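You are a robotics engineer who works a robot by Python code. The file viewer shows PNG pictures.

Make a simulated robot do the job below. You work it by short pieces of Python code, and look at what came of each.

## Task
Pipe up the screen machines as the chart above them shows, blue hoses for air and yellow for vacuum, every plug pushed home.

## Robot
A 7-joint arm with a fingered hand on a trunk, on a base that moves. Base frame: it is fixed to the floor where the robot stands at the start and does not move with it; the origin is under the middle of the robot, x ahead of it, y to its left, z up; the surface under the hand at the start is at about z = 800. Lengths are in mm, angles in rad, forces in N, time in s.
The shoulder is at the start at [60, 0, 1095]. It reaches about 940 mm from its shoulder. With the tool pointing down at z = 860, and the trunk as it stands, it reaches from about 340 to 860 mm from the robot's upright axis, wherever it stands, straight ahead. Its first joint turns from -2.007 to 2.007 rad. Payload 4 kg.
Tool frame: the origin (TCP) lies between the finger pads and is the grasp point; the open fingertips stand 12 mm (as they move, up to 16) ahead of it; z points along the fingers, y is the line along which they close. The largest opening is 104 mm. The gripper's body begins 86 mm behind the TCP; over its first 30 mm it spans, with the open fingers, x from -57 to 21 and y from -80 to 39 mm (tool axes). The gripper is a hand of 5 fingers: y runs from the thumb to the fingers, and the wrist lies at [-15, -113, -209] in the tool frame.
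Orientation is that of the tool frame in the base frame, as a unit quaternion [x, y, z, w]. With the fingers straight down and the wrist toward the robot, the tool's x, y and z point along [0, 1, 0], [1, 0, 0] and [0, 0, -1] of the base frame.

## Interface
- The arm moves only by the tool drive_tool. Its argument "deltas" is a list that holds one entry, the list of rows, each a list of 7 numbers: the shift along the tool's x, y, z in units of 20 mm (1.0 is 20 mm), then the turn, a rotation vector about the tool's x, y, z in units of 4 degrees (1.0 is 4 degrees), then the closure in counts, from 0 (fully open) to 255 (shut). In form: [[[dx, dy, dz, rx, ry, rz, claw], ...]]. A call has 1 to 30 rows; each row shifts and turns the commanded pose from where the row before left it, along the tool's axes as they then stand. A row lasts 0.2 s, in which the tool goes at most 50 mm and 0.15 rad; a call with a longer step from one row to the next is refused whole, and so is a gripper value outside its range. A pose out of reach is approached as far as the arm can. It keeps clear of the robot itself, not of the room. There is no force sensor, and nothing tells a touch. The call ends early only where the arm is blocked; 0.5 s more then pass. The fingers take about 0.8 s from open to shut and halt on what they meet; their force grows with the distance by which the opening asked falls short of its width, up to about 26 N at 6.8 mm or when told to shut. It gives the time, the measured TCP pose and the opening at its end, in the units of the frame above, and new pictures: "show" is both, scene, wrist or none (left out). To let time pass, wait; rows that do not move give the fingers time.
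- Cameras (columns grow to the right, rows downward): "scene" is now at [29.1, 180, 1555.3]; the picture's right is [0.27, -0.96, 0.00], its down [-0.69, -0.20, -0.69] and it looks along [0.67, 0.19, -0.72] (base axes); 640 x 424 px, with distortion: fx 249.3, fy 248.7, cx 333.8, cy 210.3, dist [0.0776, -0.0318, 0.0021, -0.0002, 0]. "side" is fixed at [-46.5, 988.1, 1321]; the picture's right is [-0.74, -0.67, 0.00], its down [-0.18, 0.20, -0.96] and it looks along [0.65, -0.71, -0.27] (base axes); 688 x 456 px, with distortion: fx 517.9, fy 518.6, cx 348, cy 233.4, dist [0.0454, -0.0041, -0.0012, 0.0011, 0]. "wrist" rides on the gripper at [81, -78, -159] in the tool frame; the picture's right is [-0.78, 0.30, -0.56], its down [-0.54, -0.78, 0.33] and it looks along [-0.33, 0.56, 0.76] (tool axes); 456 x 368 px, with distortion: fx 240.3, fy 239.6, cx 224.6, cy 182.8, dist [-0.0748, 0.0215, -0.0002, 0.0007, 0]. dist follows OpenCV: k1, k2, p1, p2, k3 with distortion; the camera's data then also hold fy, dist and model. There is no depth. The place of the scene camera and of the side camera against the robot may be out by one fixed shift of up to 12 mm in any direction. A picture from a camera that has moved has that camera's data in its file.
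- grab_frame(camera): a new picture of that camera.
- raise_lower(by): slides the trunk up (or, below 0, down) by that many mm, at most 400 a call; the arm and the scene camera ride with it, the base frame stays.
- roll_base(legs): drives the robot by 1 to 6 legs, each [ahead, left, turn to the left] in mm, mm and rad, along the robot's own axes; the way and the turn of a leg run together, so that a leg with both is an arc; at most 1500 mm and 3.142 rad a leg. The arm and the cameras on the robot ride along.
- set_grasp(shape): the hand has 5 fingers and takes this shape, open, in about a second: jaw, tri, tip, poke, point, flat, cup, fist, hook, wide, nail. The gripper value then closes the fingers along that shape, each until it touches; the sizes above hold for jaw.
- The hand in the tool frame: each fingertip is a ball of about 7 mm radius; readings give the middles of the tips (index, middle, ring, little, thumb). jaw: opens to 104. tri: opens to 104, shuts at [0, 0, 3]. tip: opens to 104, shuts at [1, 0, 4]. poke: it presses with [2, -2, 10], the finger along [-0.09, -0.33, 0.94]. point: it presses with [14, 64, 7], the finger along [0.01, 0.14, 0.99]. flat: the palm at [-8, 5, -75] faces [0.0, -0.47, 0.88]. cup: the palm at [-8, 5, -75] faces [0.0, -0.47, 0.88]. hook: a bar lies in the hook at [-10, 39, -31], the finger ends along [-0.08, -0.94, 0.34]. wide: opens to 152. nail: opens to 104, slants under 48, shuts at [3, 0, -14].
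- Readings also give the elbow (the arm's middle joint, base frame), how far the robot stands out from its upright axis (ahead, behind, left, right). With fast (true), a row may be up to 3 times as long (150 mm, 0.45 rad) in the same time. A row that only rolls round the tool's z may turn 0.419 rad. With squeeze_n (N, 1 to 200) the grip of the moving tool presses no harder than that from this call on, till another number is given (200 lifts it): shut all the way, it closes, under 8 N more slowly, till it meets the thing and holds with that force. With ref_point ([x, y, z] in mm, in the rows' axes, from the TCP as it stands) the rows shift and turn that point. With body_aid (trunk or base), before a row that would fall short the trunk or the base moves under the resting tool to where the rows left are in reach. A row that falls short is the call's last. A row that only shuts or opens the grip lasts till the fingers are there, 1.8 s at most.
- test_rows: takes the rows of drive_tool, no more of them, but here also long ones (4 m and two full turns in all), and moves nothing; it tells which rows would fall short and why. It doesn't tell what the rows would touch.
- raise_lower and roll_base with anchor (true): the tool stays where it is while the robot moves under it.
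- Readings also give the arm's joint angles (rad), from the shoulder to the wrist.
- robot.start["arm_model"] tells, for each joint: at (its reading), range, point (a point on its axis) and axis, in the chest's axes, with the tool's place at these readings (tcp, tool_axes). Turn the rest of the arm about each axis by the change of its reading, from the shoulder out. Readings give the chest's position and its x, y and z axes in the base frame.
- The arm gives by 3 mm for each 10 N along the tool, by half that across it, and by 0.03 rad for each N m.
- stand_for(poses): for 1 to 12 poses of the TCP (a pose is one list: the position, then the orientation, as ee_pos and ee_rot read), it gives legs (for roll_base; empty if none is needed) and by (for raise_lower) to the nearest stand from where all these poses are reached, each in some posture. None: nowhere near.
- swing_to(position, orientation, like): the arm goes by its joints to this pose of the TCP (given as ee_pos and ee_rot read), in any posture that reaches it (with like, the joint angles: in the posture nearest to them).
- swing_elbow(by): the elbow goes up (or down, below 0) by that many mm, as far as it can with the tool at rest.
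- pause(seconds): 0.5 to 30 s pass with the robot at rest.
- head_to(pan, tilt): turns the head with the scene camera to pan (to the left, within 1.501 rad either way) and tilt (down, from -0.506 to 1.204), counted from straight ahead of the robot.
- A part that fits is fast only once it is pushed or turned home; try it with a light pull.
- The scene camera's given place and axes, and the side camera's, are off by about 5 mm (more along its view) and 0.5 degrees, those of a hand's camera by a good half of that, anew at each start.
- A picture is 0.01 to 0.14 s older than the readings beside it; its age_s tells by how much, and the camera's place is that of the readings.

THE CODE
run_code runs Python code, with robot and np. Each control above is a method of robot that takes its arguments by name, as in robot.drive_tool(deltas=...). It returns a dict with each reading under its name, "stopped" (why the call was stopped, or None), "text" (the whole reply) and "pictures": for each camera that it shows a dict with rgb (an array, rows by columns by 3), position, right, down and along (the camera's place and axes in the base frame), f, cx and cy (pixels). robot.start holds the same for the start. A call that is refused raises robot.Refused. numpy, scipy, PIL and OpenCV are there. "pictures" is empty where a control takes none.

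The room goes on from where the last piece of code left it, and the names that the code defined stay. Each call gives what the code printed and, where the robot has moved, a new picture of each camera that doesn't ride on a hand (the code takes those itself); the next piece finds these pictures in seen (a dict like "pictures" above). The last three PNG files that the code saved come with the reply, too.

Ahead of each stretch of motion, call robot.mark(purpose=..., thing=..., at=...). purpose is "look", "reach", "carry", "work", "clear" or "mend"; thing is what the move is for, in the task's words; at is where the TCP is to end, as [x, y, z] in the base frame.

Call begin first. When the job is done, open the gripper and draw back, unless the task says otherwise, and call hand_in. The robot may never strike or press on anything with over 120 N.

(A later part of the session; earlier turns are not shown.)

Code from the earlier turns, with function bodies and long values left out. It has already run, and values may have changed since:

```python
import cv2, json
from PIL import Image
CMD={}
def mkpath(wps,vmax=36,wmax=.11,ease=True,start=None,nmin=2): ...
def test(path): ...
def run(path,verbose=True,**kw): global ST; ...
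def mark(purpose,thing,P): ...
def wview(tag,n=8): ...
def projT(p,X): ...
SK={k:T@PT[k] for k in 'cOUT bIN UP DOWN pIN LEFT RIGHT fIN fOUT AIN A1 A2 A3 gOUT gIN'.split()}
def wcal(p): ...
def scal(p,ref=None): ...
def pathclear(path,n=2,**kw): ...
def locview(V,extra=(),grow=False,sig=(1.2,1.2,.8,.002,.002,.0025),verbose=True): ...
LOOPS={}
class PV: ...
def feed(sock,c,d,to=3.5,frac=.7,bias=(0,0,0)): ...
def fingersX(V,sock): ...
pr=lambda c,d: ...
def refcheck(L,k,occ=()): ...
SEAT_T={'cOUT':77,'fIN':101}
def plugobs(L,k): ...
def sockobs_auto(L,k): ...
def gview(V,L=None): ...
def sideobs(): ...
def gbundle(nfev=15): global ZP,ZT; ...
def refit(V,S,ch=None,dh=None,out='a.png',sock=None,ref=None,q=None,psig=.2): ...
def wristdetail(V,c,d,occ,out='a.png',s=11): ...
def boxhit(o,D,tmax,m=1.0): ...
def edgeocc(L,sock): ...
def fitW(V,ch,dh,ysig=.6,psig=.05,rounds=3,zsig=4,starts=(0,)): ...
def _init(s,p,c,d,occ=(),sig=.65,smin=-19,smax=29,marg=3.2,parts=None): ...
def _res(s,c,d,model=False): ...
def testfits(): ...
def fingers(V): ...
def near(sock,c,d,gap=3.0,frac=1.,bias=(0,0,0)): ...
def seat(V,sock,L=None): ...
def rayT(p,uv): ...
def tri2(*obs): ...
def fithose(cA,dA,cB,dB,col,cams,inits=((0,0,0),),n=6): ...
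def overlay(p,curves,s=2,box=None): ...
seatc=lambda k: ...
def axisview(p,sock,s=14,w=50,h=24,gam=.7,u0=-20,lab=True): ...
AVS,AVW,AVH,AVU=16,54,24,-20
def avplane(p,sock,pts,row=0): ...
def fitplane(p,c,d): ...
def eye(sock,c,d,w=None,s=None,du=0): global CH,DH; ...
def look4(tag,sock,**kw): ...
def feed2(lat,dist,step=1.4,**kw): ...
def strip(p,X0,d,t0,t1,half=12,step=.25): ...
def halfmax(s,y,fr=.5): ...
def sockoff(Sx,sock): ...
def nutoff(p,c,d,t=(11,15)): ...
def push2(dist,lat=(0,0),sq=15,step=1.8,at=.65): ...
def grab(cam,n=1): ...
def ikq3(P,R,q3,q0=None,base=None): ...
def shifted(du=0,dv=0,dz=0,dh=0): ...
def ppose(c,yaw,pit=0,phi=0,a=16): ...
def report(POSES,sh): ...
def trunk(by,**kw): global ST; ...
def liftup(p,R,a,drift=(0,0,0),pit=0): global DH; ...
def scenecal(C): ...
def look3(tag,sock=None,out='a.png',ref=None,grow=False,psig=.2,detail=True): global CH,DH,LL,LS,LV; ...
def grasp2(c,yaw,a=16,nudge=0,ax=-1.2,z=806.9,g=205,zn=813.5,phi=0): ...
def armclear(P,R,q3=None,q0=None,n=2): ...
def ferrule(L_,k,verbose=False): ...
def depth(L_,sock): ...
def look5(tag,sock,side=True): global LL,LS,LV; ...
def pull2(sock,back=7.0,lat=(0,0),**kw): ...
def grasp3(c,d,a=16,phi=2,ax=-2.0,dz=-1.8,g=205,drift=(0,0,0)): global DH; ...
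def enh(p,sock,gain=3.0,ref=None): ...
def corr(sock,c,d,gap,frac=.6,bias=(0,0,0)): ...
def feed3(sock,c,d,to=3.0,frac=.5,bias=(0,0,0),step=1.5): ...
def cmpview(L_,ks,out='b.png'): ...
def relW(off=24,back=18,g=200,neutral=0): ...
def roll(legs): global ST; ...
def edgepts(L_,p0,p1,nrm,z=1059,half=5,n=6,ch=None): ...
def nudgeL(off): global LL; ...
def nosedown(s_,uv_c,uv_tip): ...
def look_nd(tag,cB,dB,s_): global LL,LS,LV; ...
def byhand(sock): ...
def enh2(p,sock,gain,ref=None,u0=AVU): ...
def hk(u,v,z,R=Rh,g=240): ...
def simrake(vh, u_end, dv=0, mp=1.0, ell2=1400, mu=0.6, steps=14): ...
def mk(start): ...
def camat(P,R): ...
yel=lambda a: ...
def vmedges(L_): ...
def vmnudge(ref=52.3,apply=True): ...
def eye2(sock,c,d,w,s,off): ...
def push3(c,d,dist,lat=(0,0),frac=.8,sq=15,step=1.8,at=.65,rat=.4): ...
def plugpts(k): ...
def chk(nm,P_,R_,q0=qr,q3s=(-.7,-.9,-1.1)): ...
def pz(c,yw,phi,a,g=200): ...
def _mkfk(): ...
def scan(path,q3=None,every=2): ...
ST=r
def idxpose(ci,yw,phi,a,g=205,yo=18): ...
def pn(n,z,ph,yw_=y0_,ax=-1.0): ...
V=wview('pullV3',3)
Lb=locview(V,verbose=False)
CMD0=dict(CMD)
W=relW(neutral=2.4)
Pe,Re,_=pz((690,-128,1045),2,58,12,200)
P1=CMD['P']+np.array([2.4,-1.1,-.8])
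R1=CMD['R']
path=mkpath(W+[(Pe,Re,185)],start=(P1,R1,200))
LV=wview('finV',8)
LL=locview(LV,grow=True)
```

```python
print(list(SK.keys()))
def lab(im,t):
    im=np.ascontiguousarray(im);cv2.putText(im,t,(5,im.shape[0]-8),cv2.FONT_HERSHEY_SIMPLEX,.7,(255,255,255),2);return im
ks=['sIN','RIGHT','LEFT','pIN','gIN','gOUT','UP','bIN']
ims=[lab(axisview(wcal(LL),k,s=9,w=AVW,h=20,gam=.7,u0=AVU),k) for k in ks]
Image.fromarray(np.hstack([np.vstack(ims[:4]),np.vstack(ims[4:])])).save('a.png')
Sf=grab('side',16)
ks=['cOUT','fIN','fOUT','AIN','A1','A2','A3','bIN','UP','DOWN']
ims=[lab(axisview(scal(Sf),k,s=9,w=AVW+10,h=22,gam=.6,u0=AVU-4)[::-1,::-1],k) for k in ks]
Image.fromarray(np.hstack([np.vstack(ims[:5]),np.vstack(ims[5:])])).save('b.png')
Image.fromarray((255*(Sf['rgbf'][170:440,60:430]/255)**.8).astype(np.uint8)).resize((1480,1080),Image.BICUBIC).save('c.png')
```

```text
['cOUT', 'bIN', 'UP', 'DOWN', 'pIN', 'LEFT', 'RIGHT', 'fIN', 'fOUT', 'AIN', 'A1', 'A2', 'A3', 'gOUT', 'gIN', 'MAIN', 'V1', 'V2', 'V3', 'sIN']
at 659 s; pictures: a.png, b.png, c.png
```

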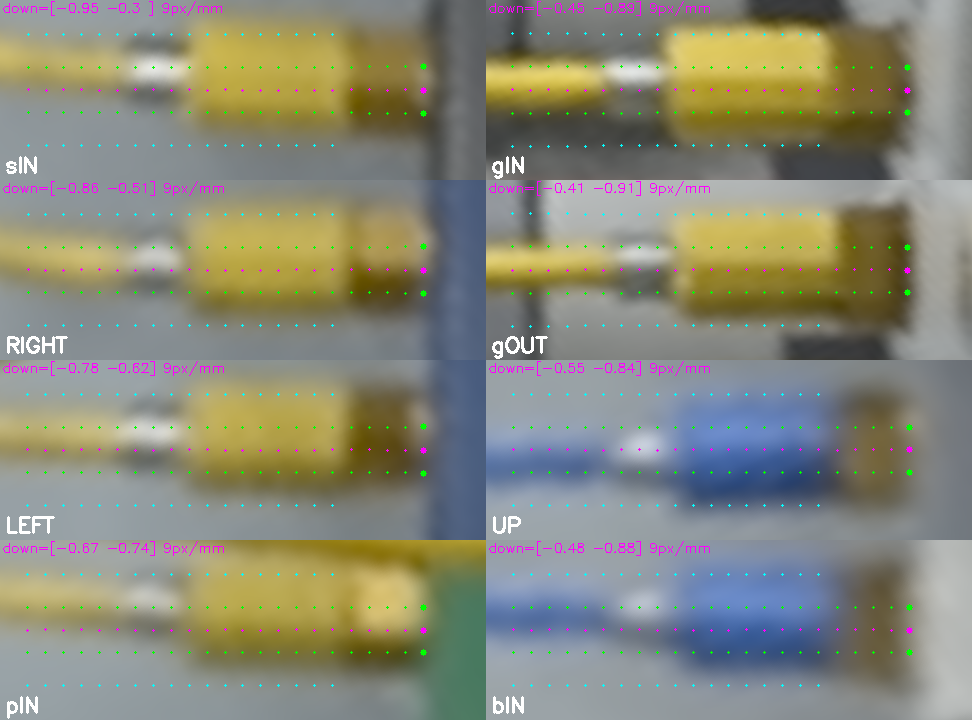

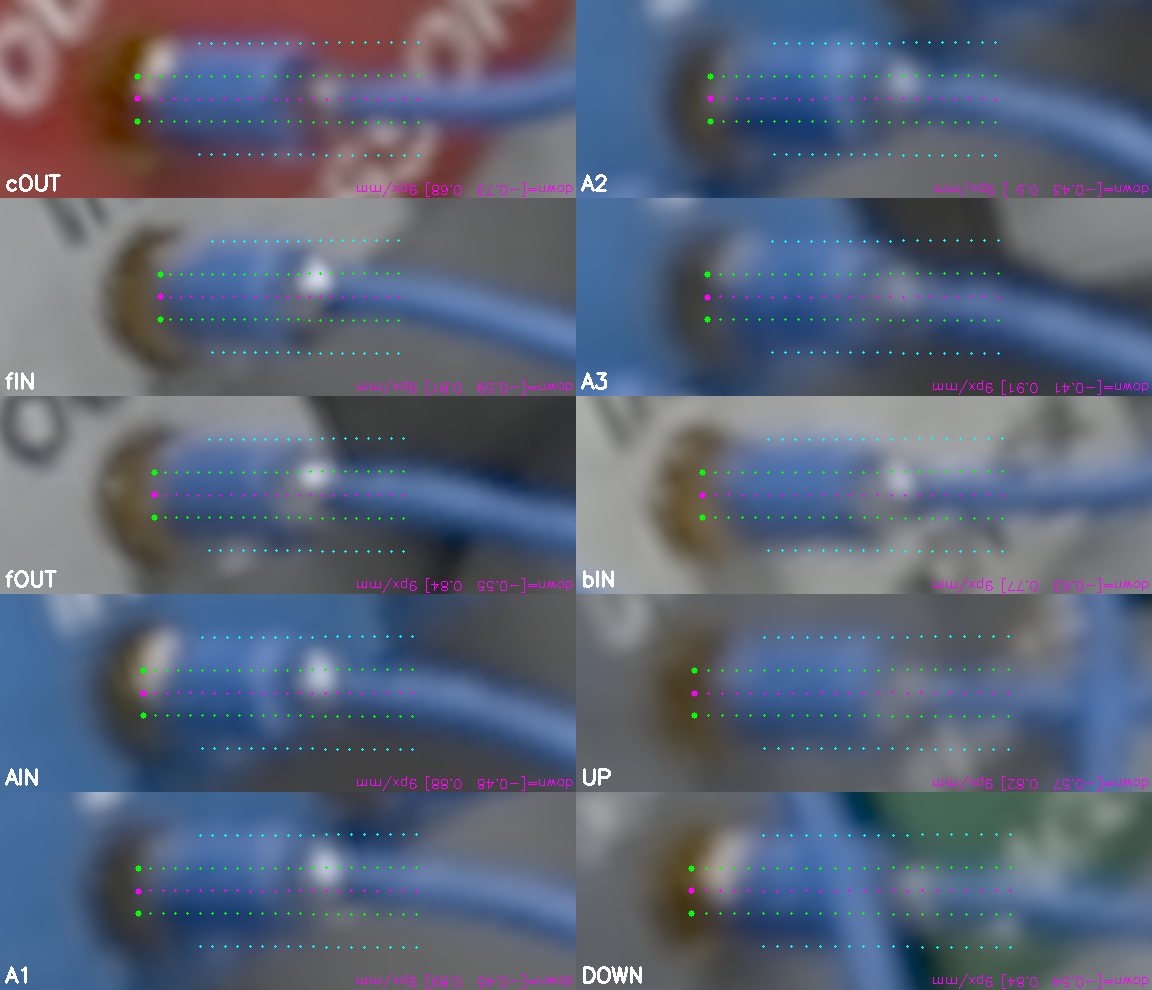

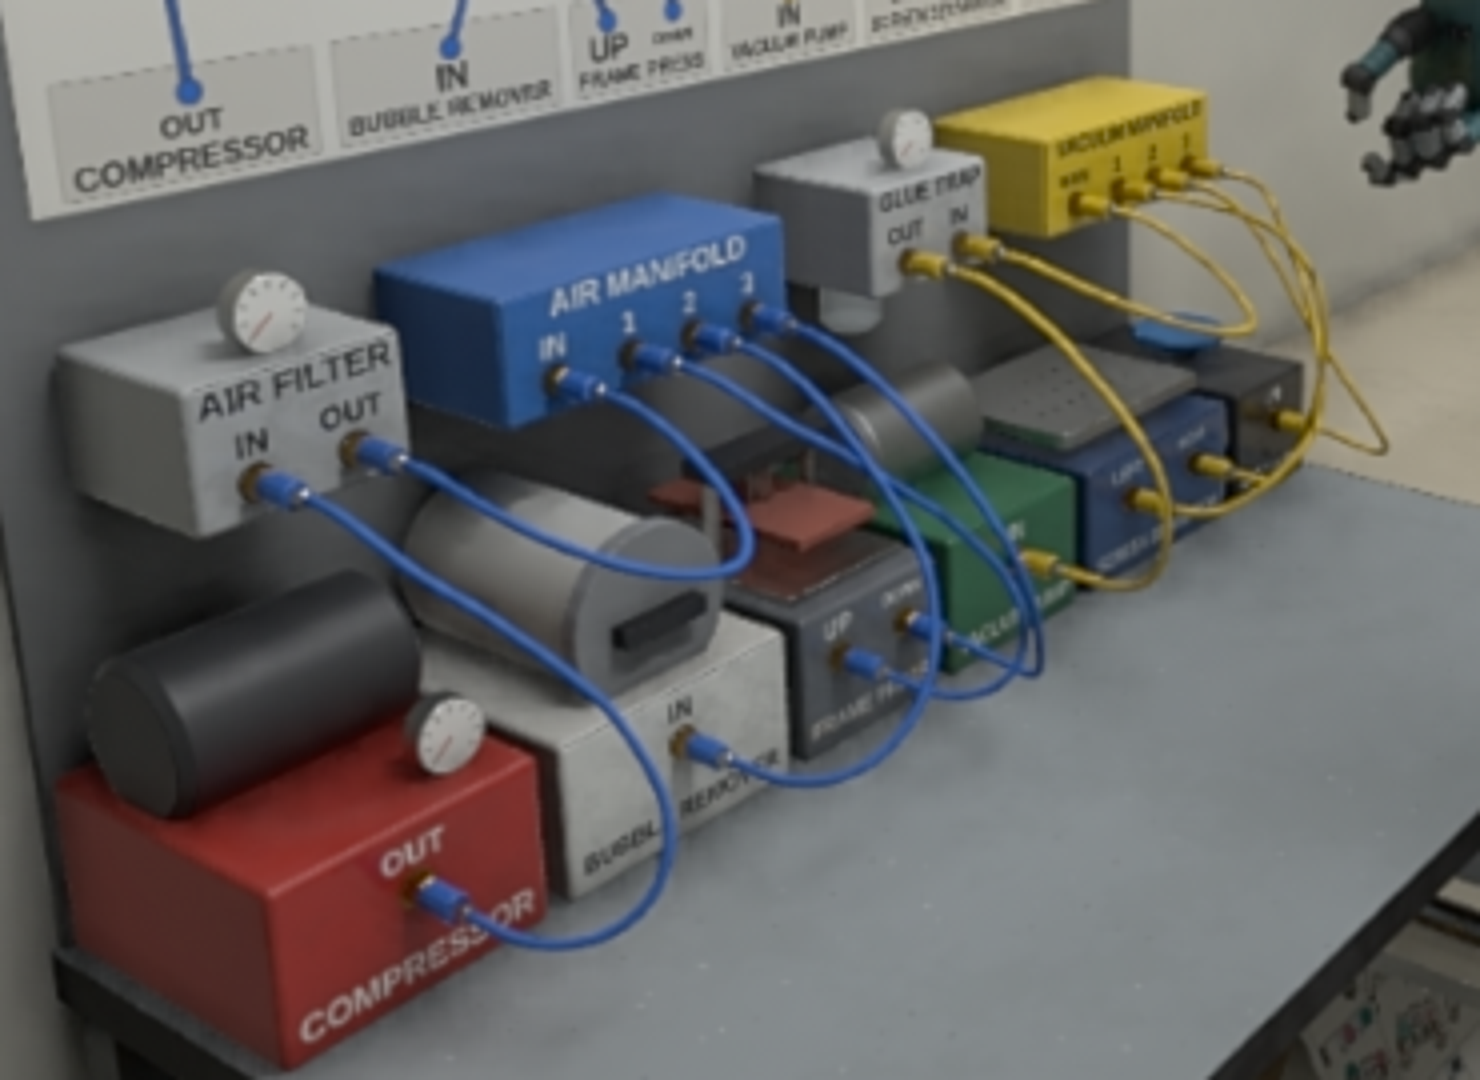

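```python
Pe,Re,_=pz((545,-170,1060),0,40,12,0)
path=mkpath([(Pe,Re,0)])
print(len(path),test(path),pathclear(path,2,extra=LOOPS))
mark('clear','hand away from the hoses',Pe)
run(path)
Sc=grab('scene',8);Sd=grab('side',8);Wv=wview('end',4)
Image.fromarray(Sc['rgb'][30:330,280:640]).resize((1296,1080),Image.BICUBIC).save('a.png')
Image.fromarray((255*(Sd['rgbf'][0:440,0:480]/255)**.85).astype(np.uint8)).resize((1200,1100),Image.BICUBIC).save('b.png')
Image.fromarray(Wv['rgb']).resize((1368,1104),Image.BICUBIC).save('c.png')
```

```text
7 every row is in reach
fingertips at the last pose, as now bent (base frame): [[564.0, -118.0, 1044.0], [546.0, -121.0, 1084.0], [529.0, -123.0, 1089.0], [518.0, -127.0, 1093.0], [560.0, -86.0, 1073.0]] [(80.1, 'iTip', 'C', 0), (91.6, 'iTip', 'C', 1)]
t 660.9 P [ 546.2 -161.7 1047.3] err [ 0.4 -0.5 -0.9] roterr [ 0.03 -0.04 -0.09] gap 92.2 idx [1.0, 58.5, 1.6] th [-0.8, -59.6, 0.2] q [-0.03  0.98 -1.43  1.64  1.16  1.45  0.18] elb [ 465.  140. 1331.]
at 672 s; pictures: scene, side, a.png, b.png, c.png
```

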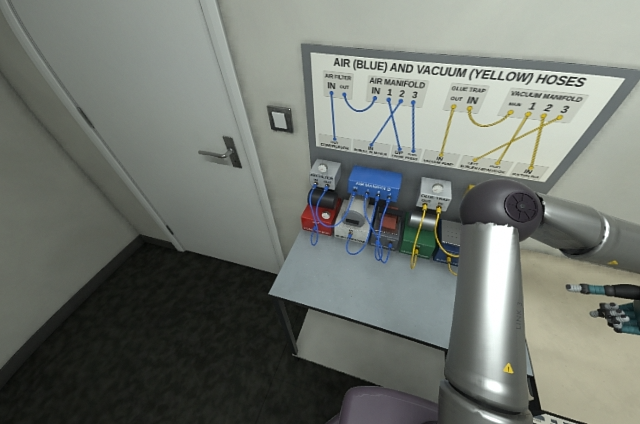

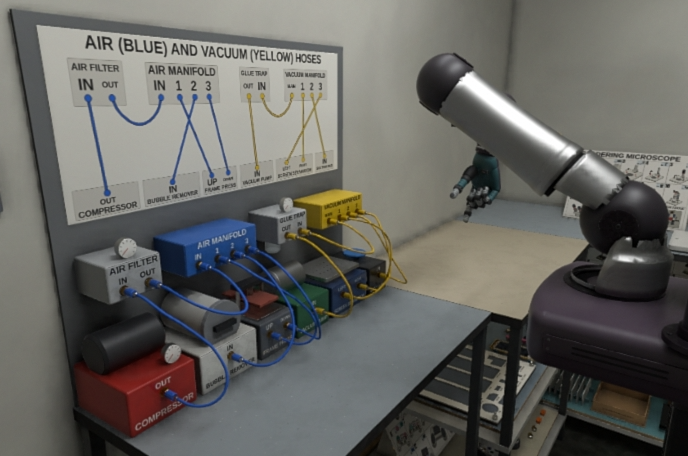

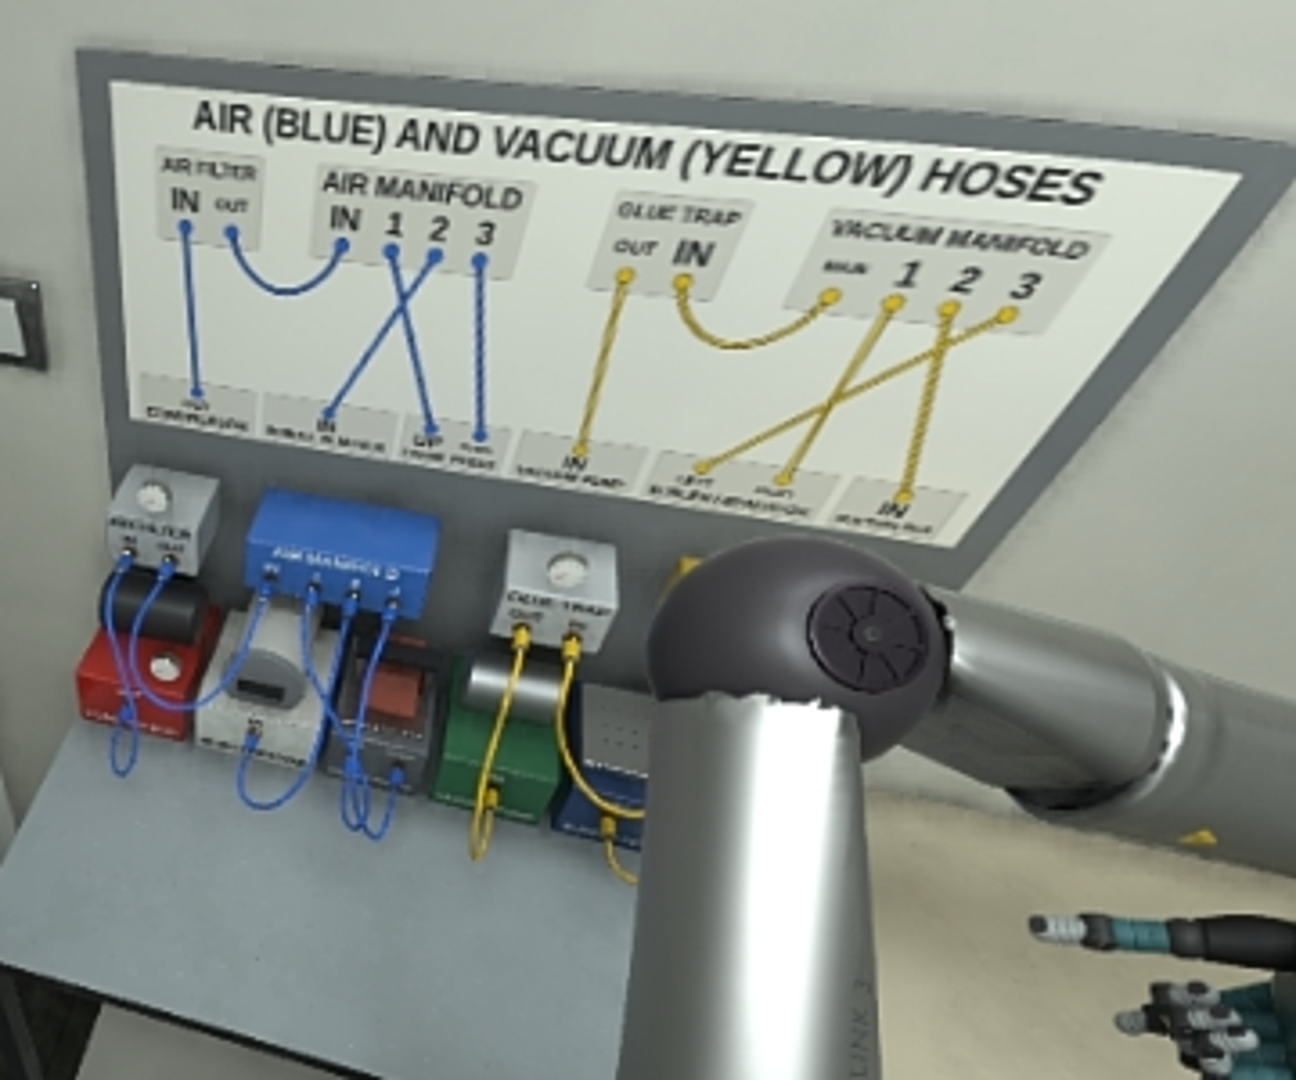

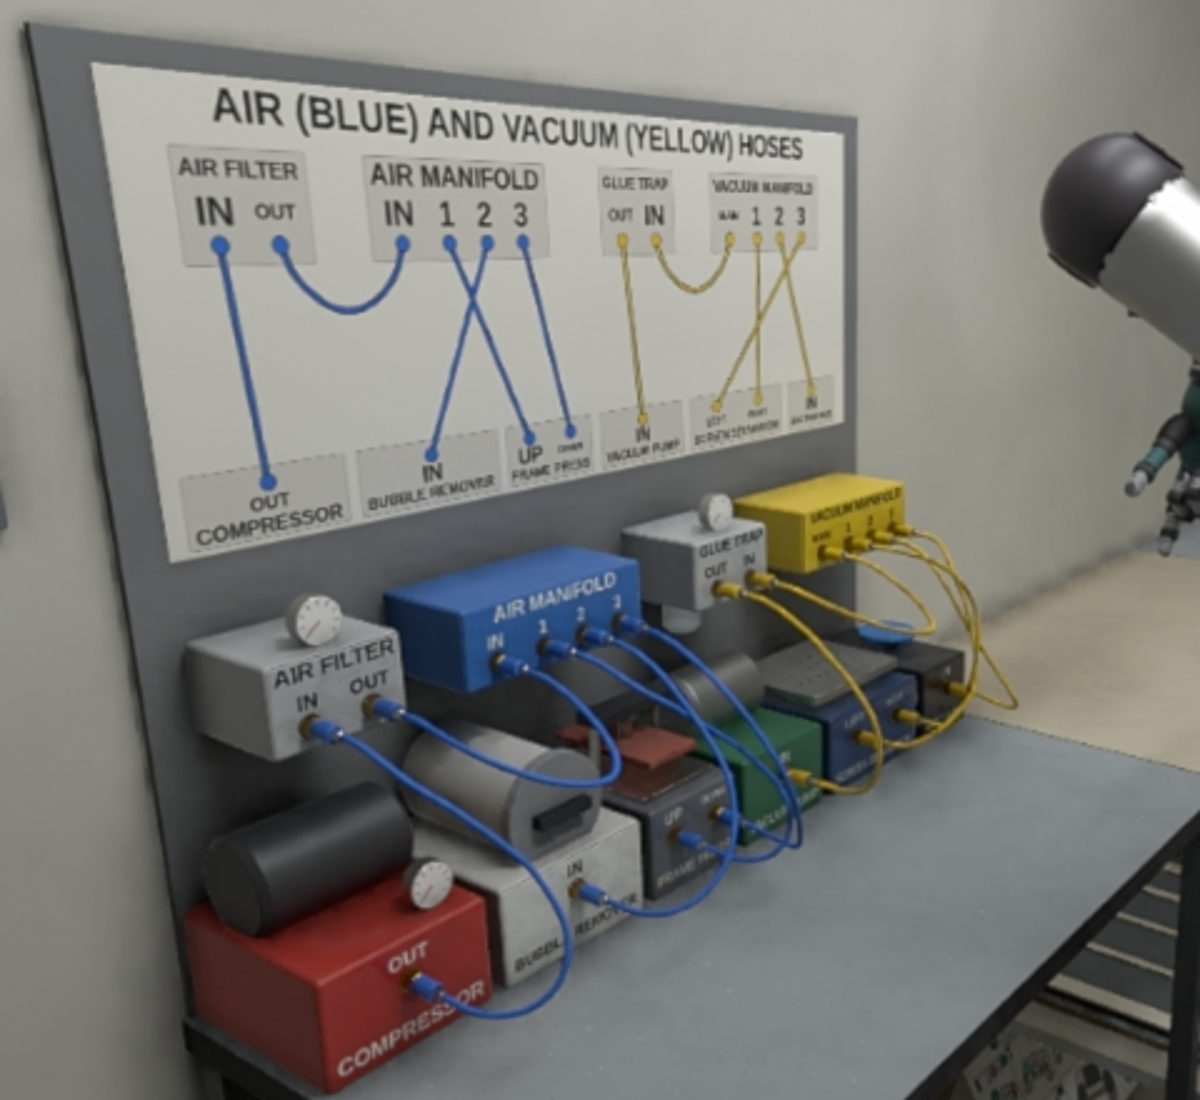

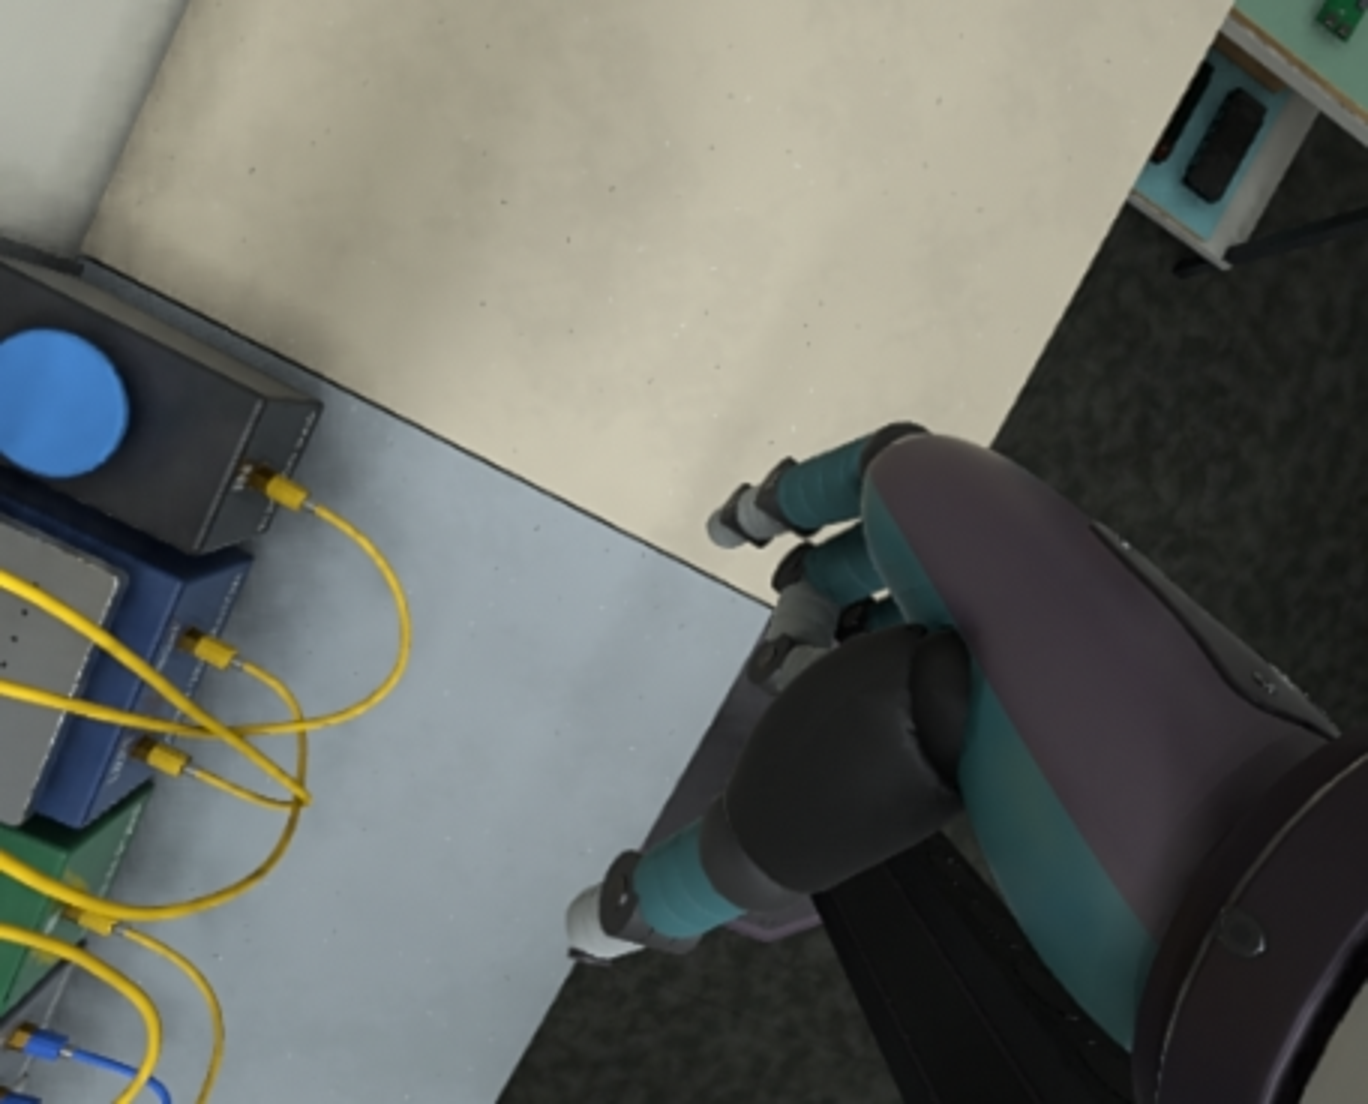

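```python
S2=grab('side',12);q=scal(S2)
o={}
for k in SK:
    uv=projT(q,SK[k]-[17,0,0])[0].round().astype(int)
    a=Sf['rgbf'][uv[1]-6:uv[1]+7,uv[0]-10:uv[0]+11];b=S2['rgbf'][uv[1]-6:uv[1]+7,uv[0]-10:uv[0]+11]
    o[k]=round(float(np.corrcoef(a.ravel(),b.ravel())[0,1]),3)
print(o)
```

```text
{'cOUT': 1.0, 'bIN': 0.999, 'UP': 0.995, 'DOWN': 0.995, 'pIN': 0.996, 'LEFT': 0.986, 'RIGHT': 0.991, 'fIN': 0.999, 'fOUT': 0.999, 'AIN': 1.0, 'A1': 0.999, 'A2': 0.999, 'A3': 0.999, 'gOUT': 0.998, 'gIN': 0.999, 'MAIN': 0.999, 'V1': 0.999, 'V2': 0.999, 'V3': 0.998, 'sIN': 0.984}
at 680 s; pictures: none, as the robot has not moved
```

Request:
hand_in()

```text
Handed in.
```

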